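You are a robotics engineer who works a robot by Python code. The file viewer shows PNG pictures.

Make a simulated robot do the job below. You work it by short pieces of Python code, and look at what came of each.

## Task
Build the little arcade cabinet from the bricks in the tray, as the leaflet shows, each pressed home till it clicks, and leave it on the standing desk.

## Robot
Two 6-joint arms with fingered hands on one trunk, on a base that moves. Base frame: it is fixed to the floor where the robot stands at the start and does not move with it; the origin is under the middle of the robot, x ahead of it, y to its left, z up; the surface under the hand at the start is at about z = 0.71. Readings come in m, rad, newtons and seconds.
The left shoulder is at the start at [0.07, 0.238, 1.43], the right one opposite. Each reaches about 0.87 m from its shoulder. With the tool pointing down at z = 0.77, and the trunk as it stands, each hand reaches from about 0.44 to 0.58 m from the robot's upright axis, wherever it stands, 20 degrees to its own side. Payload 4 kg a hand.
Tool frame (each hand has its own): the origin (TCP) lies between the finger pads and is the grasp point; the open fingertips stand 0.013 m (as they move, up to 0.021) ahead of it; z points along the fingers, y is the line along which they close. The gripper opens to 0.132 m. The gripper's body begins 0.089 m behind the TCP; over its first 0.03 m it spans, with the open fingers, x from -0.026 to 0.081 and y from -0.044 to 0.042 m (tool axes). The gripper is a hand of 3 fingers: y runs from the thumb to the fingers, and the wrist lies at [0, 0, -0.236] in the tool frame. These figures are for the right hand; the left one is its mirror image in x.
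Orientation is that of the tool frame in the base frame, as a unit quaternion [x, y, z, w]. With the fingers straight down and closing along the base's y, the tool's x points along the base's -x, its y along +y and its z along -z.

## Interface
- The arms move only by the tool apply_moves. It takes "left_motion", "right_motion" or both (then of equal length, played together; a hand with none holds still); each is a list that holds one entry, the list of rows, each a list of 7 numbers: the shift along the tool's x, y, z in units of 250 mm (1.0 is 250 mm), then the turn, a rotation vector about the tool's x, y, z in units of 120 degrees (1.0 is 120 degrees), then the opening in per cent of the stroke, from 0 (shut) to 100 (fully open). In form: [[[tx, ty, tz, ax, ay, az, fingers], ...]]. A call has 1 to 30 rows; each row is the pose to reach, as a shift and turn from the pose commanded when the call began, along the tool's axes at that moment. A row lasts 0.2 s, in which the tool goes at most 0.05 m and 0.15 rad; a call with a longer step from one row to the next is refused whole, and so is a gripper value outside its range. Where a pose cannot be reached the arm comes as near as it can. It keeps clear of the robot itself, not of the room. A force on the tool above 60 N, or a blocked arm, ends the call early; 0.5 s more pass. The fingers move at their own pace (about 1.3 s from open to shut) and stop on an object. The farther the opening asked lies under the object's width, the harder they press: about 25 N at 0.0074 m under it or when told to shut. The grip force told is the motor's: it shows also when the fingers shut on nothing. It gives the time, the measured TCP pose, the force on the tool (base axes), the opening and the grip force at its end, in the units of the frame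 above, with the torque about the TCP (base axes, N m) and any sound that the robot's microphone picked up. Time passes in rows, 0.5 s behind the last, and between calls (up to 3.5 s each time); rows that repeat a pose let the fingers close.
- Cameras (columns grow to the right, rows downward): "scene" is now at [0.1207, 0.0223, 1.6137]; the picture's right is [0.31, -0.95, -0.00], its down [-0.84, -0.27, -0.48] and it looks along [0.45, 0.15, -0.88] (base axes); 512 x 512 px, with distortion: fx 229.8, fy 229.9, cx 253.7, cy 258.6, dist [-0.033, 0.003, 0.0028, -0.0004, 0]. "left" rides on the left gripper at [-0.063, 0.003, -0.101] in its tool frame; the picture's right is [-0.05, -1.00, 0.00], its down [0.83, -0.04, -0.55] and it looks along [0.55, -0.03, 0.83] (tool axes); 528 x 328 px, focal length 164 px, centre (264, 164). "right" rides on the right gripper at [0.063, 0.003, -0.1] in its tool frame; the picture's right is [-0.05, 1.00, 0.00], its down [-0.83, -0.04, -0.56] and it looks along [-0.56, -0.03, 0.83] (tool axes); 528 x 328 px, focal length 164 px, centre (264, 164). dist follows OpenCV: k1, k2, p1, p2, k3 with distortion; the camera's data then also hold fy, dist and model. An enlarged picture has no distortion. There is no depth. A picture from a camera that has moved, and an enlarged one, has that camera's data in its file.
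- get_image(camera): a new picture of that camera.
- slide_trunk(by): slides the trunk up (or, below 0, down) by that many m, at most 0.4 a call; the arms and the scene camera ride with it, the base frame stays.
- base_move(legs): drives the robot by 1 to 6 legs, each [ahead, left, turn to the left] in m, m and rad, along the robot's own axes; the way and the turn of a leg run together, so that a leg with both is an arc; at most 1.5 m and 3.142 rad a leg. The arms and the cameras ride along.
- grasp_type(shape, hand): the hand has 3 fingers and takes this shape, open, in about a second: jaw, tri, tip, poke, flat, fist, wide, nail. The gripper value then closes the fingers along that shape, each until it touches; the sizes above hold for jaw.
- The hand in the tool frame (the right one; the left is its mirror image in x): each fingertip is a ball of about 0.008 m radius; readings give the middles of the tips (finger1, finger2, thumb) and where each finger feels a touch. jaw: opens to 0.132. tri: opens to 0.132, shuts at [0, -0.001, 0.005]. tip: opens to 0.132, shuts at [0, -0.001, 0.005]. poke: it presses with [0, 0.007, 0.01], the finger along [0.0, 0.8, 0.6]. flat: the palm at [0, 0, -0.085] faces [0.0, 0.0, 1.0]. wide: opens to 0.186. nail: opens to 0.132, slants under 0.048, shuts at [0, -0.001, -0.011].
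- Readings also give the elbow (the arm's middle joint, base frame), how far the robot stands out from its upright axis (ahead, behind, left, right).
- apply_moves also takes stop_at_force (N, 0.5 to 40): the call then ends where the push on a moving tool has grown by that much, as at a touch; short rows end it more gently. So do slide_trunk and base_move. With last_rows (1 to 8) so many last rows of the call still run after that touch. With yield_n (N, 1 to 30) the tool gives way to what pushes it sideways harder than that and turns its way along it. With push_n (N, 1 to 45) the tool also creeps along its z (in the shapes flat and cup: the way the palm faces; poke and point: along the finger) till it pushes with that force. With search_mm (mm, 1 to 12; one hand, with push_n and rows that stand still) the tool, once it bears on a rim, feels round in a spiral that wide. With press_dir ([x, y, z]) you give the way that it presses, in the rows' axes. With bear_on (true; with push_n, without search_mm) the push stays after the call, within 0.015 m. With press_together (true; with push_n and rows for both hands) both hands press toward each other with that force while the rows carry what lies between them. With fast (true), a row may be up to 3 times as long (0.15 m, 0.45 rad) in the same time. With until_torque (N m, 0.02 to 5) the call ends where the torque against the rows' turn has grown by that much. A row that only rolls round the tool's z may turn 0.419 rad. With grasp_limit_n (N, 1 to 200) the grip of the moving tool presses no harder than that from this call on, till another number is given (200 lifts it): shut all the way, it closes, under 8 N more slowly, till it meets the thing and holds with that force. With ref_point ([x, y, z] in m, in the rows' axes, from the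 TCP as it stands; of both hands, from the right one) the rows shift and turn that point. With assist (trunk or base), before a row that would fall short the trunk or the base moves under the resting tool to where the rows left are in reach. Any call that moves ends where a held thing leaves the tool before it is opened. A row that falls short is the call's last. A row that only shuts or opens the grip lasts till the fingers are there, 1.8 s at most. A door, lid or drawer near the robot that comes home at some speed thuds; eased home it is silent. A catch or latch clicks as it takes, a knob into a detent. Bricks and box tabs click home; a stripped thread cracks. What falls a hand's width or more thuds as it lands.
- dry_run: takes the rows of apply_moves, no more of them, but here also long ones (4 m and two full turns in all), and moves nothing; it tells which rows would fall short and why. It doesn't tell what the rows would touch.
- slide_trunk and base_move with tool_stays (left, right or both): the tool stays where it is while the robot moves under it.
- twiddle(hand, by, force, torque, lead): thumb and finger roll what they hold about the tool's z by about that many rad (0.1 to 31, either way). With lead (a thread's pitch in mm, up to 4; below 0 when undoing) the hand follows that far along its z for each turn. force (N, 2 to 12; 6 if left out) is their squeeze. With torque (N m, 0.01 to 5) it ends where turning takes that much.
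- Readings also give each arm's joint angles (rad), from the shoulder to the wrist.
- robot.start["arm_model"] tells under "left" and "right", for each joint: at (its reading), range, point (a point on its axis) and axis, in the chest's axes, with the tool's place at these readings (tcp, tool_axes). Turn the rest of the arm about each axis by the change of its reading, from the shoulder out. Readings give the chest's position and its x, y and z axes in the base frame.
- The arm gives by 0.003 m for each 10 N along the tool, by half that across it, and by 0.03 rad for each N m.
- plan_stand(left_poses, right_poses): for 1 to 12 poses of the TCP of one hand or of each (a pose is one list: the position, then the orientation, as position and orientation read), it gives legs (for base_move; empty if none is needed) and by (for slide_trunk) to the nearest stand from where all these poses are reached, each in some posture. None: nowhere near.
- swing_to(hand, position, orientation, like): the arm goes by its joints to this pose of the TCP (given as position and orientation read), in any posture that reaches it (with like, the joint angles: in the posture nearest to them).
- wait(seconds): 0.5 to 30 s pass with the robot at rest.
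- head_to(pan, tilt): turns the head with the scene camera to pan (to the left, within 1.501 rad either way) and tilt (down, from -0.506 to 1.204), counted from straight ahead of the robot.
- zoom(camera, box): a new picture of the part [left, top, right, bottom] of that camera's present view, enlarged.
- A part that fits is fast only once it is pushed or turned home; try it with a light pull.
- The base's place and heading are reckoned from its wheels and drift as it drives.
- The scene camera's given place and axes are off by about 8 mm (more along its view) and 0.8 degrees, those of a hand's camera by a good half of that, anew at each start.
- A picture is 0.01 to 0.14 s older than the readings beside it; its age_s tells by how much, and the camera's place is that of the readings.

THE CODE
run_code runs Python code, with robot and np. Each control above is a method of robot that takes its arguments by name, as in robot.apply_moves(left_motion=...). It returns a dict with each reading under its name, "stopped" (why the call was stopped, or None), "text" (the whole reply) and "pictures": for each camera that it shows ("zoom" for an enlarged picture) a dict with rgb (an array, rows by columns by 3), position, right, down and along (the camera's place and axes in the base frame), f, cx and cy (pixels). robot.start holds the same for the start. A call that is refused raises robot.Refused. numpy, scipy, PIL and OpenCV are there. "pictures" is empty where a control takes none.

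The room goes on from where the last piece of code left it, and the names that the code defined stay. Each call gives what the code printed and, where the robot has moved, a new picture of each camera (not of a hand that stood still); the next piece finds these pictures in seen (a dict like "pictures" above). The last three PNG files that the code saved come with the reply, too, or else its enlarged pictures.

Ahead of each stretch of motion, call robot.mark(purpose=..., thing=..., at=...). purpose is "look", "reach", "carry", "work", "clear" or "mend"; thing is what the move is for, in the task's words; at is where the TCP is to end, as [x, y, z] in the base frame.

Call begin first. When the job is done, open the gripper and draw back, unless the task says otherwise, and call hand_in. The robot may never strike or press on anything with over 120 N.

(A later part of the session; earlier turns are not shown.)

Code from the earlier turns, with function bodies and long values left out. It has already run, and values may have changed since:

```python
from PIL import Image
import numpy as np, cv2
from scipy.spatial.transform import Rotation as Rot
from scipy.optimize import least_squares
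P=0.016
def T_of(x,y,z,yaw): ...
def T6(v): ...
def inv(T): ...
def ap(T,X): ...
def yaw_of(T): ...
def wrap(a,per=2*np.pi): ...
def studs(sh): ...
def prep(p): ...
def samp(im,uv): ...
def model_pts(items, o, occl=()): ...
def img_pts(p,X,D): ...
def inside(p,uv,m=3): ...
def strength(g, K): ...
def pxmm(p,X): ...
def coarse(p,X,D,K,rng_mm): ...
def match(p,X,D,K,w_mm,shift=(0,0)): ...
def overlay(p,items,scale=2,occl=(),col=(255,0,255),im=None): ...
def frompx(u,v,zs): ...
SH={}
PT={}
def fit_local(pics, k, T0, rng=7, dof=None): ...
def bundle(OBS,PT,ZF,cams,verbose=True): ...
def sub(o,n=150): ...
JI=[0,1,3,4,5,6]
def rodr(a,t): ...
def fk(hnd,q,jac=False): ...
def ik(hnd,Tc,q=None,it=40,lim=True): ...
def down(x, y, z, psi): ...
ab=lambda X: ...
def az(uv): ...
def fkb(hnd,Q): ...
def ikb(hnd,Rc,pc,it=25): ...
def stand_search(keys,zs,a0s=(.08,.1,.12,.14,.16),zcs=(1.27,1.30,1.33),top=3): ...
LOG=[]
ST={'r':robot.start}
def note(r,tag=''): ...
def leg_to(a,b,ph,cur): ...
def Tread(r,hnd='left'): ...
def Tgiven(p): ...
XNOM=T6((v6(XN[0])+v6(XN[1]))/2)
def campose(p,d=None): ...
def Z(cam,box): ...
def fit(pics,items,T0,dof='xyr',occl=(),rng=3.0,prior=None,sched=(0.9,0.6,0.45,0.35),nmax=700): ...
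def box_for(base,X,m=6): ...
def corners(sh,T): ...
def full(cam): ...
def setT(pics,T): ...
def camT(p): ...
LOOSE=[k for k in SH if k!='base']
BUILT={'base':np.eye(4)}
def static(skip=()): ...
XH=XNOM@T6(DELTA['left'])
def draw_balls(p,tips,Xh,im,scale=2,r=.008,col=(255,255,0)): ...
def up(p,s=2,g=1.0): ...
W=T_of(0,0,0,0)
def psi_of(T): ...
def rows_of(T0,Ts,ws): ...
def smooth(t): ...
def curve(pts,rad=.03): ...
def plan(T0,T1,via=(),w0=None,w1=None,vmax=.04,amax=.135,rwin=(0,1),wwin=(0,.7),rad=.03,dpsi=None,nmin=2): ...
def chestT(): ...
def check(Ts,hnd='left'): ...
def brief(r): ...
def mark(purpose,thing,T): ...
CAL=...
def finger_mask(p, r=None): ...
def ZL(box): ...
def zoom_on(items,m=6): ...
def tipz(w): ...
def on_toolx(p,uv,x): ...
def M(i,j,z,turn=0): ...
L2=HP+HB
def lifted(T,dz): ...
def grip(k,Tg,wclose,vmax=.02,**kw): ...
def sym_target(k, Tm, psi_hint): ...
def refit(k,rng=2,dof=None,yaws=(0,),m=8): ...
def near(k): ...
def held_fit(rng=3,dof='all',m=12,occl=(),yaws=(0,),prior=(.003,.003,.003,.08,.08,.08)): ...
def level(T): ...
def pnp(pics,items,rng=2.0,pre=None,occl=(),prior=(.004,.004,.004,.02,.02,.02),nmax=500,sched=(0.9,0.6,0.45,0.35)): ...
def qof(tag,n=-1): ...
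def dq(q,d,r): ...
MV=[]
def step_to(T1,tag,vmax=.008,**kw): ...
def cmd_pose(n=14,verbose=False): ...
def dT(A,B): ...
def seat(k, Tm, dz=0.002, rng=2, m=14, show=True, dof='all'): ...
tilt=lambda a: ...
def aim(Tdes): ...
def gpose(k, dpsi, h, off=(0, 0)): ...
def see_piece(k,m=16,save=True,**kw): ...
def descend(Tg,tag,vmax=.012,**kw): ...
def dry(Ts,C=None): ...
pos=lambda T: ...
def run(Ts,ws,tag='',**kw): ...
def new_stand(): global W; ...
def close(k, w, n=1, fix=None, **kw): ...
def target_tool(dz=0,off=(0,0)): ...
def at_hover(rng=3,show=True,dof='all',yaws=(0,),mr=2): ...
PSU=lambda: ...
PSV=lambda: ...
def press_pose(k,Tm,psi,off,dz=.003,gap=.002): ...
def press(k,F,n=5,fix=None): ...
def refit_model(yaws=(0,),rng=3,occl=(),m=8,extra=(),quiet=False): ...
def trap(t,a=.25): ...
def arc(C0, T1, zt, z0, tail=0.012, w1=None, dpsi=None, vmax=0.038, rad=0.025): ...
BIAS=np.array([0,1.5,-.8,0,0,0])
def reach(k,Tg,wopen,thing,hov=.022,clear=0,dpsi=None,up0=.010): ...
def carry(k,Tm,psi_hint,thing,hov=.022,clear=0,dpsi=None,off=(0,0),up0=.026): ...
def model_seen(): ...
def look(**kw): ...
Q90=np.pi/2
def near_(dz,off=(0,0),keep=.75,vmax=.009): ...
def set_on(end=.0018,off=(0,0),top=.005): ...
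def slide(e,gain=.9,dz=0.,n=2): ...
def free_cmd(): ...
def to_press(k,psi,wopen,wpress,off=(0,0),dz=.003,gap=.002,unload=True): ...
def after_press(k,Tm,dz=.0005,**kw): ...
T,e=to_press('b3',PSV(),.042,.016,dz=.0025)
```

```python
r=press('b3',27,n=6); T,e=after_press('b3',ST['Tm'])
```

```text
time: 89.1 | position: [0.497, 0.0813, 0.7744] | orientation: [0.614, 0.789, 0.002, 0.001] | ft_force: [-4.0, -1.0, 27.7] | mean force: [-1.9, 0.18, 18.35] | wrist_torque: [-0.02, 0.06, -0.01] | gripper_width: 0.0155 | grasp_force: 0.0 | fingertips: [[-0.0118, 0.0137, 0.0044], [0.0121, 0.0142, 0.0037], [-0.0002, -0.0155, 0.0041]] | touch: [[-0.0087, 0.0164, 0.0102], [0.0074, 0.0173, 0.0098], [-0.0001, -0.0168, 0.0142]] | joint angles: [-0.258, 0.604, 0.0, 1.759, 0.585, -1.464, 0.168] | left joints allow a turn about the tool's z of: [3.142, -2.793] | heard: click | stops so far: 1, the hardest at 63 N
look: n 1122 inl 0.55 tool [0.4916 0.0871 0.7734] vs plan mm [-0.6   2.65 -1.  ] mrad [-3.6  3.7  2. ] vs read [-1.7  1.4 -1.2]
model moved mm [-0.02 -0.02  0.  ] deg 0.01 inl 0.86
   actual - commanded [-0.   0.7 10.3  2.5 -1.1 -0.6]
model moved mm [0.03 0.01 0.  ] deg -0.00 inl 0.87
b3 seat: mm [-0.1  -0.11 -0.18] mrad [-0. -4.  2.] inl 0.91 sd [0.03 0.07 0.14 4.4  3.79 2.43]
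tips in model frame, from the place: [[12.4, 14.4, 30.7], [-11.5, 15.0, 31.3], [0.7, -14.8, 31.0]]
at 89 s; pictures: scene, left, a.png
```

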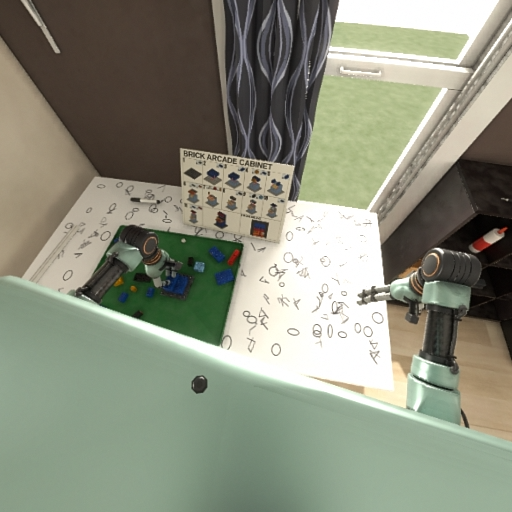

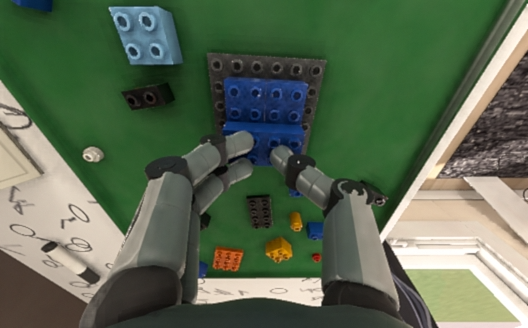

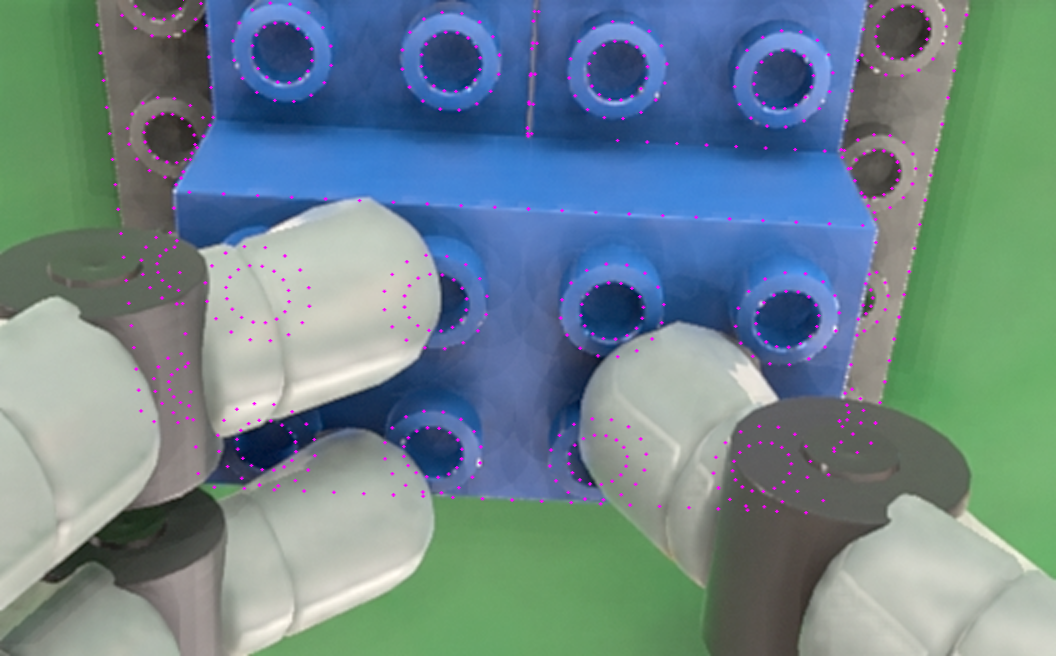

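```python
BUILT['b3']=ST['Tm'].copy()
def finger_spheres(w):
    yf=w/2+.0082; yt=-(w/2+.0094); sl=.0085+(.079-w)*.11; out=[]
    for x in (-.012,.012):
        out+=[((x,yf,.005),.0083),((x,yf+sl/2,-.007),.0085),((x,yf+sl,-.019),.0105),((x,yf+sl*1.3,-.036),.011)]
    st=(.079-w)*.17-.001
    out+=[((0,yt,.004),.0094),((0,yt-st/2,-.006),.0095),((0,yt-st,-.017),.012),((0,yt-st*1.5-.003,-.034),.012)]
    return out
def dist_piece(c,sh,T):
    q=ap(inv(T),c); nx,ny,hh,kind=sh
    def cyl(cx,r,z0,z1): return np.hypot(max(np.linalg.norm(q[:2]-cx)-r,0),max(z0-q[2],q[2]-z1,0))
    d=cyl(np.zeros(2),.0078,0,hh) if kind=='round' else np.linalg.norm(np.maximum(np.abs(q-[0,0,hh/2])-[nx*P/2-.0002,ny*P/2-.0002,hh/2],0))
    return min([d]+[cyl(s[:2],.0047,hh,hh+.004) for s in studs(sh)])
def room(T,w,skip=(),n=3):
    res={}
    for c,rad in finger_spheres(w):
        X=ap(T,np.array(c))
        for k in LOOSE+list(BUILT):
            if k in skip: continue
            Tk=PT[k] if k in LOOSE else PT['base']@BUILT[k]
            if np.linalg.norm(Tk[:2,3]-X[:2])<.1: res[k]=min(res.get(k,9),dist_piece(X,SH[k],Tk)-rad)
        a,b=ab(X); res['rim']=min(res.get('rim',9),np.hypot(max(min(a-.315,.705-a,b+.287,.245-b),0),max(X[2]-.7215,0))-rad)
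    return [(k,round(v*1000,1)) for k,v in sorted(res.items(),key=lambda kv:kv[1])[:n]]
Tg=gpose('b4',np.pi/2,.0145); print(room(Tg,.075,('b4',)))
r=reach('b4',Tg,.076,'blue 2x4 brick'); see_piece('b4')
```

```text
[('r14', np.float64(5.0)), ('rim', np.float64(20.1)), ('bpl', np.float64(22.9))]
time: 92.0 | position: [0.6752, 0.0061, 0.755] | orientation: [0.18, 0.984, 0.002, -0.001] | ft_force: [0.5, -0.4, -0.1] | wrist_torque: [0.02, 0.0, 0.0] | gripper_width: 0.0765 | grasp_force: 0.1 | fingertips: [[-0.0127, 0.0458, 0.0054], [0.0119, 0.0449, 0.0061], [0.0008, -0.0477, 0.0049]] | joint angles: [0.284, 0.126, 0.0, 1.255, 0.117, -1.539, 0.984] | left joints allow a turn about the tool's z of: [3.84, -1.92] | stops so far: 1, the hardest at 63 N
look: n 747 inl 0.84 tool [0.6692 0.0113 0.7553] vs plan mm [0.61 1.43 0.6 ] mrad [ 1.6 -2.7  2.3] vs read [-1.1  1.6 -0.6]
   actual - commanded [ 0.6  1.4  0.6  1.6 -2.7  2.3]
b4 moved mm [-0.02  0.    0.  ] deg 0.09 inl 0.97
   in tool mm [ 0.69 -0.26 42.6 ]
at 92 s; pictures: scene, left, a.png
```

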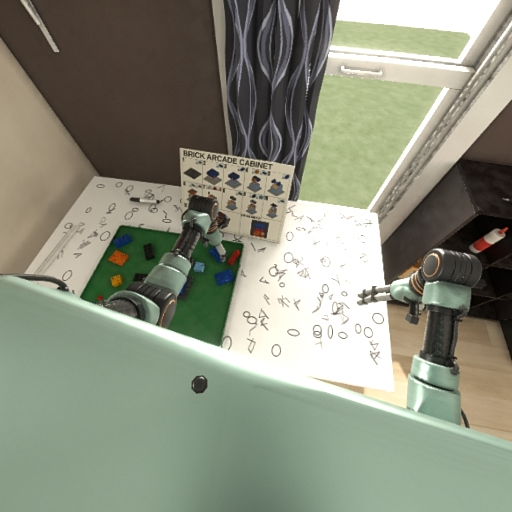

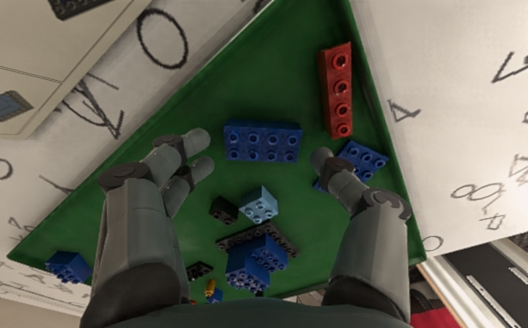

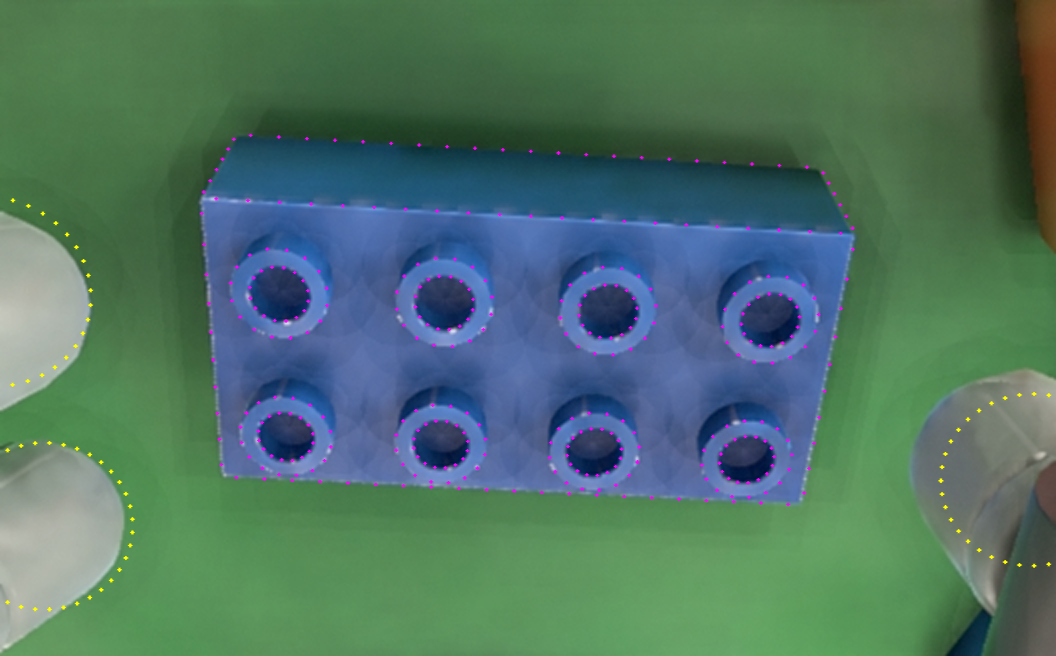

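```python
def pick(k,Tg,w,tol=(.0018,.003),**kw):
    r=descend(Tg,'down '+k); see_piece(k,save=False); d=(inv(ST['T'])@PT[k])[:3,3]-(inv(Tg)@PT[k])[:3,3]
    if r['stopped'] or abs(d[0])>tol[0] or abs(d[1])>tol[1] or abs(d[2])>.002: print('NOT CLOSED',d); return False
    r=close(k,w,**kw); return not r['stopped']
ok=pick('b4',gpose('b4',np.pi/2,.015),.044)
if ok and ST['r']['left_grasp_force']>18:
    r=carry('b4',M(3.5,2.5,L2,Q90),PSV(),'blue 2x4 brick',hov=.026,off=(.0015,0)); e=at_hover(mr=4)
```

```text
time: 92.8 | position: [0.6733, 0.0077, 0.7319] | orientation: [0.18, 0.984, 0.001, -0.001] | ft_force: [-0.5, -0.2, -0.3] | wrist_torque: [0.02, -0.02, 0.0] | gripper_width: 0.0765 | grasp_force: 0.1 | fingertips: [[-0.0127, 0.0458, 0.0054], [0.0119, 0.0449, 0.0061], [0.0008, -0.0477, 0.0049]] | joint angles: [0.295, 0.12, 0.0, 1.164, 0.113, -1.461, 0.974] | left joints allow a turn about the tool's z of: [3.84, -1.92] | stops so far: 1, the hardest at 63 N
look: n 748 inl 0.92 tool [0.6679 0.0123 0.7312] vs plan mm [-0.1   2.3  -0.62] mrad [ 2.3 -5.1  1.2] vs read [-1.3  1.6 -1.4]
   actual - commanded [-0.1  2.3 -0.6  2.3 -5.1  1.2]
b4 moved mm [0.   0.01 0.  ] deg -0.01 inl 0.96
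   in tool mm [-0.93 -0.58 18.48]
time: 94.0 | position: [0.6731, 0.0081, 0.7317] | orientation: [0.18, 0.984, 0.001, -0.002] | ft_force: [0.5, 0.2, -0.3] | mean force: [0.01, 0.21, -0.17] | wrist_torque: [0.03, 0.0, 0.04] | gripper_width: 0.0574 | grasp_force: 24.8 | fingertips: [[-0.0119, 0.037, 0.0046], [0.0119, 0.0375, 0.005], [-0.0003, -0.0361, 0.004]] | touch: [[-0.0117, 0.0319, 0.0055], [0.0115, 0.0311, 0.0055], [0.0005, -0.0311, 0.0031]] | joint angles: [0.297, 0.122, 0.0, 1.162, 0.113, -1.461, 0.974] | left joints allow a turn about the tool's z of: [3.84, -1.92] | stops so far: 1, the hardest at 63 N
look: n 407 inl 0.87 tool [0.6677 0.0124 0.7312] vs plan mm [-0.14  0.12  0.  ] mrad [-0.5  0.6  0.1] vs read [-1.3  1.3 -1.1]
   actual - commanded [-0.2  2.4 -0.6  1.8 -4.6  1.4]
held b4 in tool mm [-0.83  1.27 17.62] change [ 0.28  1.9  -0.85] mrad [4. 6. 4.] up [0.007 0.002] inl 0.98 sd [0.02 0.06 0.09 2.31 2.83 1.66]
time: 96.9 | position: [0.5013, 0.0505, 0.7829] | orientation: [0.611, 0.791, -0.002, 0.002] | ft_force: [0.7, -0.4, 0.4] | wrist_torque: [-0.04, 0.01, 0.02] | gripper_width: 0.0574 | grasp_force: 24.7 | fingertips: [[-0.0119, 0.037, 0.0046], [0.0119, 0.0375, 0.005], [-0.0003, -0.0361, 0.004]] | touch: [[-0.0115, 0.0325, 0.0052], [0.0118, 0.032, 0.0044], [0.0005, -0.0308, 0.0044]] | joint angles: [-0.267, 0.529, 0.0, 1.848, 0.513, -1.543, 0.208] | left joints allow a turn about the tool's z of: [3.142, -2.793] | stops so far: 1, the hardest at 63 N
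look: n 929 inl 0.57 tool [0.4947 0.0532 0.7823] vs plan mm [-2.92 -0.95 -0.47] mrad [7.7 8.1 6. ] vs read [-2.2 -1.  -1.2]
model moved mm [-0.11  0.09  0.  ] deg 0.16 inl 0.75
look: n 931 inl 0.63 tool [0.4945 0.0532 0.7822] vs plan mm [-0.12  0.02 -0.03] mrad [ 0.7 -1.3 -0.3] vs read [-2.3 -1.  -1.2]
   actual - commanded [-3.  -0.9 -0.5  8.4  6.8  5.7]
held b4 in tool mm [-0.75  1.24 17.8 ] change [ 0.08 -0.03  0.18] mrad [ 3. -2. -1.] up [ 0.009 -0.005] inl 0.91 sd [0.02 0.06 0.09 2.13 2.69 1.67]
model moved mm [-0.04  0.04  0.  ] deg -0.00 inl 0.80
piece vs target (u,v,z): mm [ 3.   -3.59 26.11] mrad [-8.  7.  4.]
at 97 s; pictures: scene, left, a.png
```

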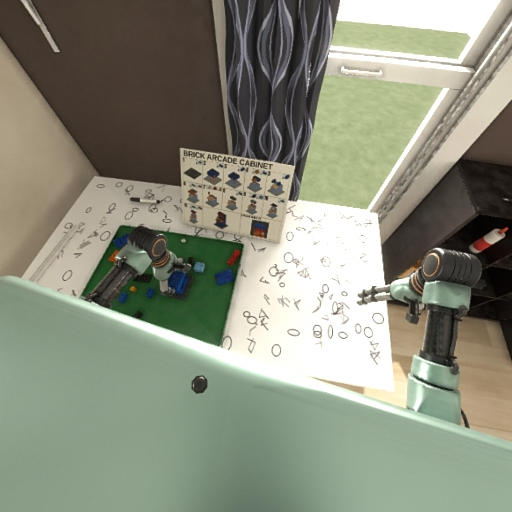

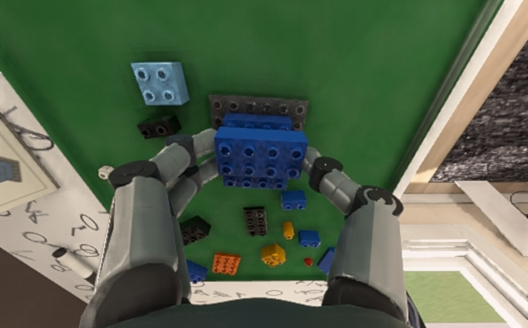

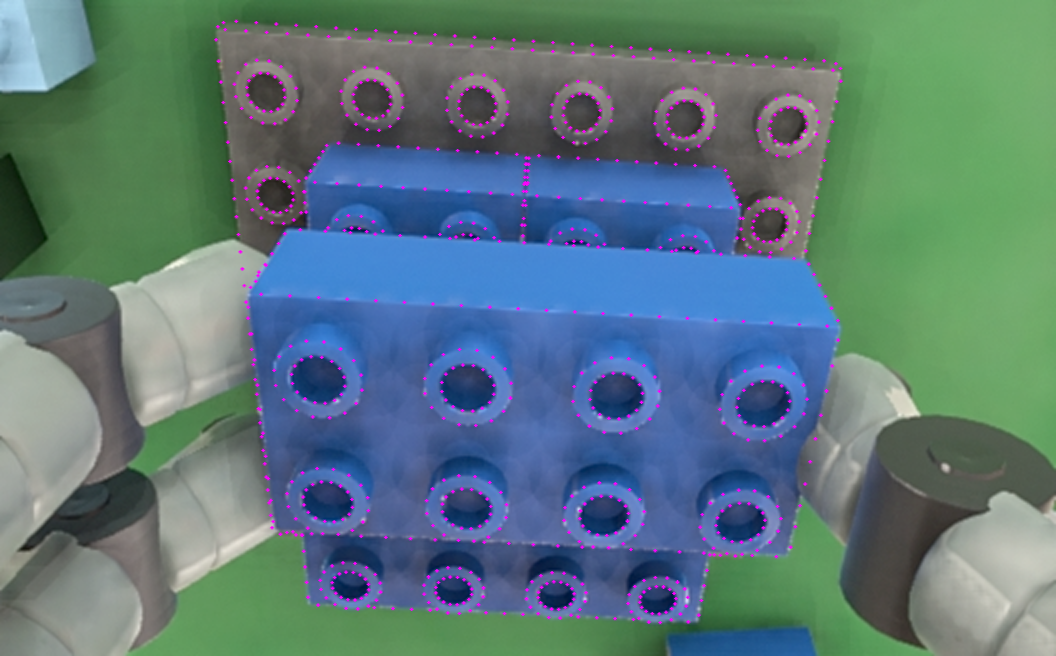

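```python
def jlog():
    out=[]; q=None
    for m in MV:
        if 'Cs' not in m: continue
        ch=m.get('chest'); 
        if ch is None: continue
        Ci=inv(ch); Qs=[]; qq=m['q']
        for T in m['Cs'][::-1]: qq,e=ik('left',Ci@T,qq); Qs.append(qq)
        Qs=np.array(Qs[::-1]); qa,_=ik('left',Ci@m['T'],m['q'])
        out.append(dict(tag=m['tag'],Q=Qs,err=qa-Qs[-1],F=np.linalg.norm(m['F']),D=dT(m['T'],m['Cs'][-1]),kw=m['kw'],rd=m['q']-Qs[-1]))
    return out
JL=jlog()
for j in JL:
    if j['F']<2.6:
        d=np.diff(j['Q'],axis=0); 
        print(j['tag'].ljust(12),'err',(j['err']*1000).round(1),'last3',(d[-3:].sum(0)*1000).round(0),'last',(d[-1]*1000).round(0),'D',j['D'][:3].round(1))
```

```text
release b1   err [-0.9  8.6 -0.9 11.3  4.8 -0.8] last3 [  4.  20.  82.  19. -83.  24.] last [0. 0. 0. 0. 0. 0.] D [-0.2  1.8  0.1]
over b1      err [-2.7  8.   4.6 10.9 -0.9  3.5] last3 [   3.   16.  -19.   16.   16. -136.] last [  2.   8. -10.   8.   8. -68.] D [-1.   0.9  1.3]
reach b2     err [  1.4  11.2  47.2  16.9 -42.    8.6] last3 [ -80. -136.  -51. -123.  124. -201.] last [  4.   6. -25.   5.  21.   6.] D [ 2.8  4.  14.6]
down b2      err [-14.4   0.1  83.8  10.7 -59.3  -2.5] last3 [  9.   7. -80.   3.  67.   8.] last [  3.   3. -14.   2.  11.   3.] D [ 1.4  2.3 23.3]
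down b2      err [-3.5 12.4  2.6 17.8  6.5  7. ] last3 [ 15.  -9. -84.  -9.  66.  -6.] last [  8.  -4. -42.  -4.  33.  -3.] D [0.1 0.9 0.3]
carry b2     err [ -0.8  12.3 -13.3  17.5  17.1 -10.1] last3 [ 116.   28. -189.   39.   59.   15.] last [  3. -12. -22. -11.  16. -12.] D [-0.4  4.1 -2.2]
near b2      err [ 0.4  3.4 -6.8  4.7  7.2 -4.8] last3 [ 14. -48. -54. -57.  26. -30.] last [  3.  -8. -17.  -7.  13.  -8.] D [-0.1  1.6 -1.4]
realign b2   err [-0.6  6.8 -4.7  8.9  5.9 -1.7] last3 [-20.  32.  22.  27.   6.  45.] last [-5.  7.  1.  5.  6. 12.] D [-0.5  2.  -0.5]
let go b2    err [-1.5  6.4 -7.8  8.   9.4 -3.3] last3 [ -7.  24.  46.  22. -33.  23.] last [ -4.  12.  23.  11. -16.  11.] D [-0.9  2.3 -1.7]
narrow       err [  5.9   2.4 -10.5   2.3   0.6  -4.1] last3 [ -1.  15. -12.  38.  15.   3.] last [ -1.  15. -12.  38.  15.   3.] D [ 0.5  2.6 -0.8]
off b2       err [ 2.6 -0.2 -8.3  0.5  6.7 -4.5] last3 [  4.   6.  17.   3. -21. -26.] last [0. 0. 0. 0. 0. 0.] D [ 0.8  1.2 -1.6]
over b2      err [-0.2  3.  -9.1  0.2  8.3 -3.5] last3 [  3.  24. -29.  24.  23. -79.] last [  1.  12. -15.  12.  11. -40.] D [-0.9  2.8 -2.1]
reach b3     err [-4.6  0.5  4.9  0.5  5.5 -6.2] last3 [ -50. -207.  -12. -198.   57. -156.] last [  2.   0. -29.   0.  27.  -1.] D [-0.   0.1  0.5]
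down b3      err [-6.6  3.2  5.2  3.1  9.2 -8.5] last3 [ 14.   4. -85.   4.  65.  -4.] last [  8.   2. -43.   2.  32.  -2.] D [-0.4  0.7  0.1]
shut b3      err [-3.6 -1.4  3.7 -2.9  5.6 -4.3] last3 [0. 0. 0. 0. 0. 0.] last [0. 0. 0. 0. 0. 0.] D [0.2 0.  0.3]
carry b3     err [-5.4 12.   1.3 15.8  8.9  5.1] last3 [  35.  119. -133.  114.   95.   39.] last [  4. -16. -23. -15.  14. -13.] D [-0.8  1.4  0.7]
near b3      err [ 1.9  5.5 -5.6 10.8  6.   0.3] last3 [  6. -20. -24. -26.  10. -15.] last [  3. -10. -12. -11.   6.  -8.] D [ 0.9  1.3 -0.2]
to press b3  err [ 4.3  6.7 -9.7 11.9  1.4 -4.2] last3 [   2.   -7.   -9.   -6.    5. -632.] last [ 2. -7. -9. -6.  5. -7.] D [ 0.   2.4 -0.2]
reach b4     err [0.5 2.4 0.8 1.2 1.6 1.7] last3 [  34.  -29. -164.  -30.  129.  140.] last [  2.  -1. -18.  -1.  16.  -2.] D [0.6 1.4 0.6]
down b4      err [-2.7  4.2  1.   3.1  7.  -0.3] last3 [ 15.  -6. -94.  -5.  75. -10.] last [  8.  -3. -48.  -2.  38.  -5.] D [-0.1  2.3 -0.6]
shut b4      err [-2.5  4.7  0.6  4.   6.5 -0.4] last3 [0. 0. 0. 0. 0. 0.] last [0. 0. 0. 0. 0. 0.] D [-0.2  2.4 -0.6]
carry b4     err [ -5.9  -6.5   7.1 -15.8  -7.6   7.8] last3 [ -96.   70.   24.   59.   83. -155.] last [  2.  -9. -14.  -8.   9.  -9.] D [-3.  -0.9 -0.5]
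at 97 s; pictures: none, as the robot has not moved
```

```python
BIAS=np.array([0,1.7,-.7,0,0,0])
def finger_gap(T=None):
    # least gap between the fingertips as they stand and the built pieces
    T=ST['T'] if T is None else T; out=[]
    for t,rad in zip(ST['r']['left_fingertips'],(.0083,.0083,.0094)):
        X=ap(T,np.array(t)); out.append(round(1000*(min(dist_piece(X,SH[k],PT['base']@Tm) for k,Tm in BUILT.items())-rad),1))
    return [float(a) for a in out]
for dz in (.016,.014,.012,.010,.008): print(dz,finger_gap(target_tool(dz,(.0004,0))))
ST['D'][3:]*=.5
r=near_(.0145,(.0009,0),keep=.3,vmax=.007); e=at_hover(); print(finger_gap())
```

```text
0.016 [18.3, 3.1, 10.6]
0.014 [16.4, 1.4, 9.6]
0.012 [14.5, -0.1, 8.8]
0.01 [12.6, -1.4, 8.2]
0.008 [10.8, -2.2, 7.9]
time: 97.5 | position: [0.5008, 0.0515, 0.7719] | orientation: [0.612, 0.791, 0.002, 0.003] | ft_force: [0.0, 0.0, -0.6] | wrist_torque: [0.0, 0.01, 0.06] | gripper_width: 0.0574 | grasp_force: 25.4 | fingertips: [[-0.0119, 0.037, 0.0046], [0.0119, 0.0375, 0.005], [-0.0003, -0.0361, 0.004]] | touch: [[-0.0111, 0.0315, 0.0048], [0.0123, 0.0329, 0.0054], [0.0001, -0.0315, 0.0036]] | joint angles: [-0.264, 0.508, 0.0, 1.813, 0.49, -1.511, 0.187] | left joints allow a turn about the tool's z of: [3.142, -2.793] | stops so far: 1, the hardest at 63 N
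look: n 894 inl 0.71 tool [0.4951 0.0542 0.7707] vs plan mm [-3.12 -1.13 -0.56] mrad [11.7  7.2  7.1] vs read [-1.5 -0.8 -1.2]
   actual - commanded [-3.1 -1.1 -0.6 11.7  7.2  7.1]
held b4 in tool mm [-0.72  1.22 17.82] change [ 0.03 -0.02  0.02] mrad [ 1.  0. -1.] up [ 0.005 -0.008] inl 0.94 sd [0.02 0.06 0.09 2.17 2.66 1.66]
model moved mm [-0.02  0.02  0.  ] deg 0.01 inl 0.84
piece vs target (u,v,z): mm [ 2.16 -2.69 14.55] mrad [-2.  9.  5.]
[16.4, 2.0, 12.5]
at 98 s; pictures: scene, left, a.png
```

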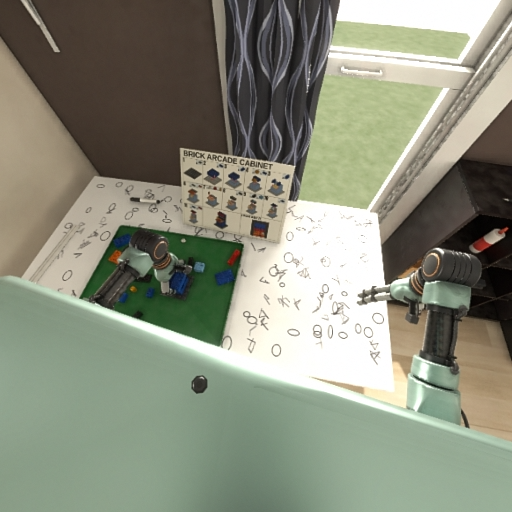

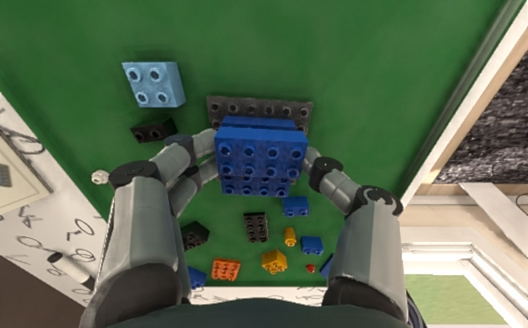

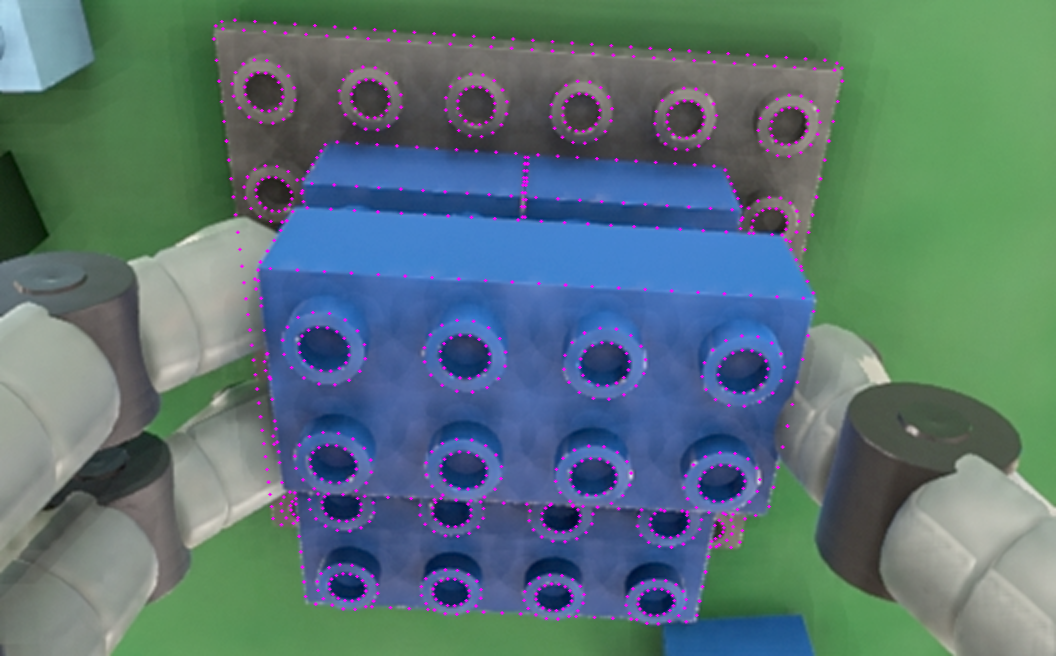

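```python
def handeye(apply=False,first=1):
    global XH,W
    C=[];last=None
    for c in CAL[first:]:
        if last is not None and np.allclose(c['Tr'],last['Tr']): C[-1]=c
        else: C.append(c)
        last=c
    st=sorted(set(c['stand'] for c in C))
    def Wof(x,s): j=9+3*st.index(s); return T6(np.r_[x[j],x[j+1],x[6],x[7],x[8],x[j+2]])
    def res(x,raw=False):
        X=XH@T6(x[:6]); o=[]
        for c in C:
            T=c['Tc']@inv(X); Ws=Wof(x,c['stand'])
            for Tq in (c['Tr'],c['Tg']@inv(XNOM)): o.append(dT(T,Ws@Tq)/np.array([.7,.7,.7,2.5,2.5,2.5]))
        if raw: return np.array(o)*np.array([.7,.7,.7,2.5,2.5,2.5])
        dX=(X-XH)[:3,3]
        return np.r_[np.concatenate(o),dX/np.array([.002,.002,.0003]),x[3:6]/.01,x[6]/.003,x[7:9]/.005]
    x0=np.r_[np.zeros(9),np.tile([W[0,3],W[1,3],yaw_of(W)],len(st))]
    r=least_squares(res,x0,loss='soft_l1',x_scale=1e-3); x=r.x; X=XH@T6(x[:6])
    print(len(C),'cam shift in tool mm',((X-XH)[:3,3]*1000).round(2),'rot in tool mrad',(XH[:3,:3]@x[3:6]*1000).round(1),'z,tilt',(x[6:9]*1000).round(2),'W',(x[9:]*1000).round(1),'res sd',res(x,True).std(0).round(2),'before',res(x0,True).std(0).round(2))
    if apply:
        Wn=Wof(x,ST['stand']); ST['C']=Wn@inv(W)@ST['C']; W=Wn
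        ST['H']=X@inv(XH)@ST['H']; XH=X; ST['T']=ST['f']['T']@inv(XH); ST['D']=dT(ST['T'],ST['C']); print('D',ST['D'].round(1))
handeye()
```

```text
35 cam shift in tool mm [-0.83 -0.76 -0.01] rot in tool mrad [ 0.4 -4.5  5.1] z,tilt [-0.08 -0.17  0.86] W [-7.2  1.6  5.4 -7.2  1.9  4.2] res sd [0.69 0.75 0.69 2.86 2.72 3.34] before [0.78 1.08 0.7  2.54 2.95 3.46]
at 98 s; pictures: none, as the robot has not moved
```

```python
handeye(apply=True); BIAS=np.zeros(6)
def trim(dz,off=(0,0),gain=1.,n=3):
    # a small, slow correction from the error seen last
    A=aim(target_tool(dz,off)); A[:2,3]=ST['C'][:2,3]+(A[:2,3]-ST['C'][:2,3])*gain
    Ts,ws=plan(ST['C'],A,vmax=.004,nmin=n); return run(Ts,ws,'trim '+ST['held'])
r=trim(.0142,(.0005,0),gain=.8); e=at_hover(show=False); print(finger_gap())
Image.fromarray(up(ST['pb'],1,.75)).save('a.png')
```

```text
35 cam shift in tool mm [-0.83 -0.76 -0.01] rot in tool mrad [ 0.4 -4.5  5.1] z,tilt [-0.08 -0.17  0.86] W [-7.2  1.6  5.4 -7.2  1.9  4.2] res sd [0.69 0.75 0.69 2.86 2.72 3.34] before [0.78 1.08 0.7  2.54 2.95 3.46]
D [-1.1 -0.8  0.3 16.2  7.1  6.7]
time: 98.4 | position: [0.506, 0.0539, 0.7716] | orientation: [0.611, 0.791, -0.001, 0.007] | ft_force: [-0.2, 0.7, -0.7] | wrist_torque: [0.01, -0.01, 0.0] | gripper_width: 0.0574 | grasp_force: 25.6 | fingertips: [[-0.0119, 0.037, 0.0046], [0.0119, 0.0375, 0.005], [-0.0003, -0.0361, 0.004]] | touch: [[-0.011, 0.0314, 0.0056], [0.0118, 0.0315, 0.0055], [0.0002, -0.0308, 0.0041]] | joint angles: [-0.251, 0.513, 0.0, 1.796, 0.506, -1.504, 0.178] | left joints allow a turn about the tool's z of: [3.142, -2.793] | stops so far: 1, the hardest at 63 N
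look: n 943 inl 0.71 tool [0.4989 0.0588 0.7702] vs plan mm [ 0.9   0.54 -0.16] mrad [15.5  6.7 11.1] vs read [-1.  -0.3 -0.7]
   actual - commanded [ 0.9  0.5 -0.2 15.5  6.7 11.1]
held b4 in tool mm [-2.08  0.73 18.11] change [0.   0.01 0.02] mrad [-0. -1.  0.] up [-0.001  0.001] inl 0.93 sd [0.02 0.06 0.09 2.19 2.73 1.72]
model moved mm [-0.03  0.05  0.  ] deg 0.00 inl 0.83
piece vs target (u,v,z): mm [ 0.15  1.76 13.77] mrad [ 1. -1.  4.]
[17.1, 2.2, 8.0]
at 98 s; pictures: scene, left, a.png
```

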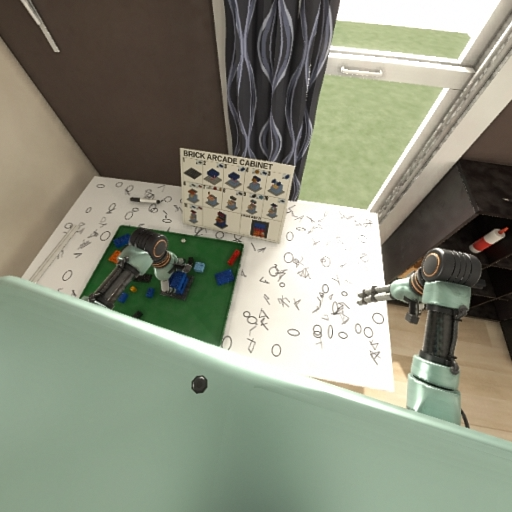

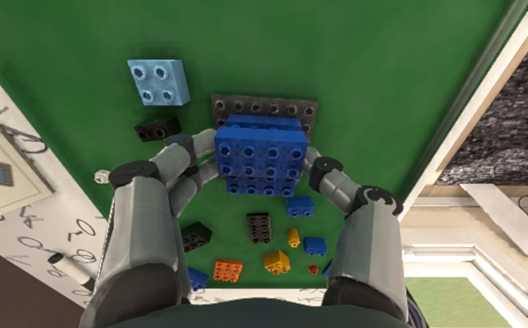

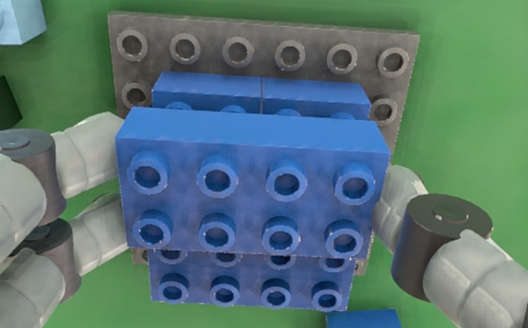

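```python
i0=[i for i,m in enumerate(MV) if m['tag']=='down b2'][-1]
chs=np.array([l['chest position'] for t,l in LOG[[i for i,(t,l) in enumerate(LOG) if t=='turn'][0]:]]); print(chs.mean(0),chs.std(0))
CH=inv(W)@chestT(); CH[:3,3]=chs.mean(0)
Wold=T_of(-.0048874,.0038379,0,-.00128344)
seq=[]; qq=np.array([l for t,l in LOG if t=='turn'][0]['left_joint angles'])[JI]
for i,m in enumerate(MV[i0:]):
    Wm=W if i0+i==len(MV)-1 else Wold; Qs=[]
    for T in m['Cs']: qq,e=ik('left',inv(Wm@CH)@T,qq); Qs.append(qq)
    s=dict(tag=m['tag'],Q=np.array(Qs))
    if 'Tc' in m and np.linalg.norm(m['F'])<2.6:
        Ta=inv(W@CH)@m['Tc']@inv(XH); qa,_=ik('left',Ta,qq); s['err']=qa-qq; s['D']=dT(Ta,fk('left',qq)); s['rd']=m['q']-qq
        d=np.diff(s['Q'],axis=0); print(m['tag'].ljust(12),'err',(s['err']*1000).round(0),'read',(s['rd']*1000).round(0),'last3',(d[-3:].sum(0)*1000).round(0),'D',s['D'].round(1))
    seq.append(s)
```

```text
[ 0.2353 -0.3753  1.3288] [0.0009 0.0011 0.0004]
down b2      err [-2. 11.  4. 15.  0.  6.] read [-7.  8.  8. 10.  2.  4.] last3 [ 15.  -9. -84.  -9.  66.  -6.] D [ 0.3  1.2  1.  -5.1 -2.6  2.4]
carry b2     err [  3.   9. -13.  14.   9. -11.] read [-11.  12.   4.  17.  11.  -3.] last3 [ 116.   27. -190.   39.   58.   14.] D [ 0.8  3.  -1.4 -5.3  0.3 -5.7]
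near b2      err [ 4. -0. -6.  2. -1. -5.] read [-9.  4. 11.  4.  2.  2.] last3 [ 14. -48. -54. -57.  26. -30.] D [ 0.6  0.5 -0.5 -1.3  2.4 -2.6]
realign b2   err [ 3.  3. -4.  6. -2. -2.] read [-11.   8.  12.   9.   2.   6.] last3 [-20.  32.  22.  27.   6.  45.] D [ 0.3  1.   0.3 -2.3  2.9 -0.5]
let go b2    err [ 3.  3. -7.  5.  1. -4.] read [-11.   9.   8.  11.   5.   5.] last3 [ -7.  24.  46.  22. -33.  23.] D [-0.   1.3 -0.9 -2.   3.2 -1. ]
narrow       err [ 10.  -1. -10.  -1.  -8.  -5.] read [-3.  5.  5.  4. -5.  5.] last3 [ -1.  15. -13.  38.  15.   2.] D [1.4 1.3 0.  0.7 6.5 0.1]
off b2       err [ 7. -4. -8. -3. -2. -5.] read [-8.  1.  8.  2.  1.  3.] last3 [  4.   6.  17.   3. -21. -26.] D [ 1.4 -0.1 -0.8 -0.5  1.8 -1.2]
over b2      err [ 4. -1. -9. -3. -0. -4.] read [-9.  4.  7. -0.  4.  4.] last3 [  3.  24. -29.  24.  23. -79.] D [ 0.2  1.9 -1.3  3.2  3.5 -0.2]
reach b3     err [-3. -2.  6. -3. -1. -8.] read [-11.  -6.  15. -10.  -4.  -2.] last3 [ -50. -207.  -12. -198.   56. -156.] D [-0.2 -0.3  1.2  1.2 -2.4 -6.8]
down b3      err [ -5.   0.   6.  -1.   3. -10.] read [-14.  -4.  16.  -8.   1.  -4.] last3 [ 14.   4. -85.   4.  65.  -4.] D [-0.5  0.4  0.8  1.1 -4.3 -9.8]
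shut b3      err [-2. -4.  5. -7. -1. -5.] read [-16.  -4.  16. -10.   3.  -4.] last3 [0. 0. 0. 0. 0. 0.] D [ 0.  -0.4  1.1  2.8 -2.2 -4.5]
carry b3     err [-1.  8.  2. 13. -0.  4.] read [-15.  15.  16.  18.   5.  14.] last3 [  35.  119. -133.  114.   95.   39.] D [ 0.   0.6  1.5 -4.9  0.5  2.4]
near b3      err [ 6.  2. -5.  8. -3. -1.] read [-9.  9.  9. 10.  2.  9.] last3 [  6. -20. -23. -26.  10. -15.] D [ 1.7  0.1  0.7 -5.   1.2  2.5]
to press b3  err [ 12.   1. -11.   3.  -5.  -6.] read [-10.  11.  12.   8.   6.   5.] last3 [   2.   -7.   -9.   -6.    5. -632.] D [2.7 2.4 0.6 0.5 2.6 0.1]
reach b4     err [ 4. -2.  0. -6. -3.  3.] read [-11.  -1.  24.  -4. -10.   5.] last3 [  35.  -28. -165.  -30.  130.  140.] D [ 1.3  0.1  1.5  3.8 -0.2  1.9]
down b4      err [ 0.  0.  0. -4.  2.  1.] read [-15.  -1.  28.  -4.  -7.   4.] last3 [ 15.  -6. -94.  -5.  76. -10.] D [ 0.8  1.1  0.3  4.1 -2.8  0.8]
shut b4      err [ 1.  1.  0. -3.  2.  1.] read [-13.   1.  26.  -4.  -7.   4.] last3 [0. 0. 0. 0. 0. 0.] D [ 0.7  1.3  0.3  3.6 -2.1  1. ]
carry b4     err [  1. -12.   6. -25. -13.   6.] read [-13.   5.  16.   1.  -3.   8.] last3 [ -96.   70.   24.   59.   83. -155.] D [-1.1 -0.4  0.3 14.   4.2  5.3]
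near b4      err [ -0. -14.   8. -31. -14.   8.] read [-13.   1.  17.  -8.  -4.   9.] last3 [  3. -17. -36. -14.  33. -23.] D [-1.2 -0.6  0.2 17.3  3.9  6.8]
trim b4      err [  7. -15.  -0. -30. -13.   9.] read [-4. -2. 10. -9. -6.  9.] last3 [  4.   9. -10.  17.   9.  -8.] D [ 1.   0.4 -0.2 16.5  3.6 11.1]
at 98 s; pictures: none, as the robot has not moved
```

```python
j0=[i for i,(t,l) in enumerate(LOG) if t=='turn'][0]; LL=LOG[j0+1:]; assert len(LL)==len(seq),(len(LL),len(seq))
for (t,l),s,m in zip(LL,seq,MV[i0:]):
    if 'D' in s:
        Wm=W if m is MV[-1] else Wold; Cs=[inv(Wm)@T for T in m['Cs']]
        print(t.ljust(12),'D',s['D'][:3].round(1),'read-cmd',((np.array(l['left_position'])-Cs[-1][:3,3])*1000).round(1),'chest',((np.array(l['chest position'])-chs.mean(0))*1000).round(1),'xyh',l['robot x, y, heading'],'move',((Cs[-1]-Cs[0])[:3,3]*1000).round(1))
```

```text
Traceback (most recent call last):
  File "code81", line 2, in <module>
    j0=[i for i,(t,l) in enumerate(LOG) if t=='turn'][0]; LL=LOG[j0+1:]; assert len(LL)==len(seq),(len(LL),len(seq))
                                                                                ^^^^^^^^^^^^^^^^^
AssertionError: (29, 28)
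at 98 s; pictures: none, as the robot has not moved
```

```python
LL=[x for x in LOG[j0+1:] if x[0]!='tip']
for (t,l),s,m in zip(LL,seq,MV[i0:]):
    Wm=W if m is MV[-1] else Wold; Cs=[inv(Wm)@T for T in m['Cs']]
    print(t.ljust(12),'D',s['D'][:3].round(1) if 'D' in s else '-','read-cmd',((np.array(l['left_position'])-Cs[-1][:3,3])*1000).round(1),'chest',((np.array(l['chest position'])-chs.mean(0))*1000).round(1),'xyh',l['robot x, y, heading'],'move',((Cs[-1]-Cs[0])[:3,3]*1000).round(1))
```

```text
down b2      D [0.3 1.2 1. ] read-cmd [-1.5  0.3 -0.3] chest [-0.2 -0.8 -0.6] xyh [0.2336, -0.3744, 0.182] move [ -1.1  -1.6 -23.6]
shut b2      D - read-cmd [0.7 0.2 1.3] chest [-0.5 -1.  -0.5] xyh [0.2336, -0.3743, 0.182] move [0. 0. 0.]
carry b2     D [ 0.8  3.  -1.4] read-cmd [ 0.9  1.5 -1.9] chest [-0.1  0.9 -0.2] xyh [0.2336, -0.3744, 0.182] move [115.6 168.8  33.1]
near b2      D [ 0.6  0.5 -0.5] read-cmd [-0.8  0.6 -1.3] chest [-0.1  0.9 -0.2] xyh [0.2336, -0.3744, 0.182] move [  0.3  -3.4 -17.8]
realign b2   D [0.3 1.  0.3] read-cmd [-0.3 -0.4 -0.6] chest [-0.1  0.9 -0.2] xyh [0.2336, -0.3744, 0.182] move [-5.   5.9  7. ]
let go b2    D [-0.   1.3 -0.9] read-cmd [ 0.7  2.2 -1.1] chest [-0.2  0.8 -0.2] xyh [0.2336, -0.3744, 0.182] move [ 0.1 -0.2 12.5]
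narrow       D [1.4 1.3 0. ] read-cmd [1.1 1.3 0.3] chest [-0.   1.1 -0.2] xyh [0.2336, -0.3744, 0.182] move [-0.3  0.7 -1.6]
over b2      D - read-cmd [ 0.3 -0.3  1.9] chest [-0.6 -0.6  0.3] xyh [0.2336, -0.3744, 0.182] move [ 1.4 -7.8 -3.9]
press b2     D - read-cmd [0.7 2.1 5.4] chest [-1.2 -0.4 -0.1] xyh [0.2335, -0.3743, 0.182] move [  0.8  -0.7 -17.5]
off b2       D [ 1.4 -0.1 -0.8] read-cmd [ 0.1 -0.3 -1.6] chest [ 0.3  0.4 -0.5] xyh [0.2336, -0.3744, 0.182] move [ 1.7  0.1 20.7]
over b2      D [ 0.2  1.9 -1.3] read-cmd [-1.4 -0.1 -2. ] chest [-0.1  0.2 -0.5] xyh [0.2335, -0.3743, 0.182] move [-2.1 10.6 -3.9]
press b2     D - read-cmd [ 1.8 -0.4 11.8] chest [-1.9 -2.9  0.6] xyh [0.2336, -0.3744, 0.18] move [ -0.7   0.6 -17.4]
reach b3     D [-0.2 -0.3  1.2] read-cmd [-0.3 -1.3  1.3] chest [0.4 0.3 0.5] xyh [0.2336, -0.3744, 0.182] move [ -25.9 -159.3   12.4]
down b3      D [-0.5  0.4  0.8] read-cmd [-1.1  0.1  0.3] chest [0.4 0.  0.5] xyh [0.2336, -0.3744, 0.182] move [  0.2   1.1 -23.3]
shut b3      D [ 0.  -0.4  1.1] read-cmd [-1.3 -0.1  0.3] chest [0.4 0.1 0.5] xyh [0.2336, -0.3744, 0.182] move [0. 0. 0.]
carry b3     D [0.  0.6 1.5] read-cmd [-0.  -0.6  1.2] chest [0.5 0.6 0.5] xyh [0.2336, -0.3744, 0.182] move [  7.4 167.1  39.1]
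near b3      D [1.7 0.1 0.7] read-cmd [1.6 0.7 0.2] chest [0.2 1.2 0.8] xyh [0.2336, -0.3744, 0.182] move [-0.6  0.8 -7.7]
set b3       D - read-cmd [ 1.  -0.1  2.1] chest [-0.2  0.7  0.9] xyh [0.2336, -0.3744, 0.182] move [-1.5  0.1 -3.9]
slide b3     D - read-cmd [0.4 1.4 1.4] chest [ 0.9 -0.8  0. ] xyh [0.2335, -0.3744, 0.182] move [ 0.9 -0.1  0. ]
press b3     D - read-cmd [ 0.8 -0.8  9.4] chest [-1.8 -2.1 -0.2] xyh [0.2336, -0.3744, 0.18] move [  0.5   0.6 -11.7]
to press b3  D [2.7 2.4 0.6] read-cmd [ 0.8  1.1 -0.7] chest [ 0.5 -0.6 -0.9] xyh [0.2336, -0.3744, 0.182] move [-0.8  0.2 32.9]
press b3     D - read-cmd [ 0.6 -2.  11.3] chest [-1.9 -3.2  0. ] xyh [0.2335, -0.3744, 0.182] move [  0.7   0.4 -17. ]
reach b4     D [1.3 0.1 1.5] read-cmd [ 1.7 -0.8  0.3] chest [1.7 0.5 0. ] xyh [0.2336, -0.3744, 0.182] move [177.1 -76.3  -8.4]
down b4      D [0.8 1.1 0.3] read-cmd [0.4 0.7 0.1] chest [1.7 0.8 0. ] xyh [0.2336, -0.3744, 0.182] move [ -0.6   0.1 -22.9]
shut b4      D [0.7 1.3 0.3] read-cmd [ 0.2  1.1 -0.1] chest [1.7 0.7 0. ] xyh [0.2336, -0.3744, 0.182] move [0. 0. 0.]
carry b4     D [-1.1 -0.4  0.3] read-cmd [-1.1 -0.4  0.2] chest [0.6 0.3 0.1] xyh [0.2336, -0.3744, 0.182] move [-170.5   43.9   50.9]
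near b4      D [-1.2 -0.6  0.2] read-cmd [-2.3 -0.6  0.6] chest [0.6 0.4 0.1] xyh [0.2336, -0.3744, 0.182] move [  0.6   1.2 -11.5]
trim b4      D [ 1.   0.4 -0.2] read-cmd [ 1.2 -0.2  0.7] chest [0.7 0.4 0.1] xyh [0.2336, -0.3744, 0.182] move [ 1.7  1.9 -0.4]
at 98 s; pictures: none, as the robot has not moved
```

```python
def nudge(du,dv,dz=0,n=2,tag='trim'):
    C1=ST['C'].copy(); C1[:3,3]+=PT['base'][:3,:3]@np.array([du,dv,dz]); Ts,ws=plan(ST['C'],C1,nmin=n); return run(Ts,ws,tag,quiet=True)
r=nudge(.0001,-.0013,-.0005); e=at_hover(show=False); print(finger_gap())
Image.fromarray(up(ST['pb'],1,.75)).save('a.png')
```

```text
look: n 946 inl 0.73 tool [0.4975 0.0582 0.7698] vs plan mm [ 0.69  0.38 -0.08] mrad [16.   6.4 10.7] vs read [-0.2 -0.3  0.5]
   actual - commanded [ 0.7  0.4 -0.1 16.   6.4 10.7]
held b4 in tool mm [-2.09  0.74 18.1 ] change [-0.02  0.   -0.02] mrad [-0. -0.  0.] up [-0.002  0.001] inl 0.93 sd [0.02 0.06 0.09 2.15 2.63 1.67]
model moved mm [-0.01  0.03  0.  ] deg -0.03 inl 0.84
piece vs target (u,v,z): mm [ 0.4   0.24 13.37] mrad [ 1. -1.  4.]
[16.2, 1.0, 8.4]
at 99 s; pictures: scene, a.png
```

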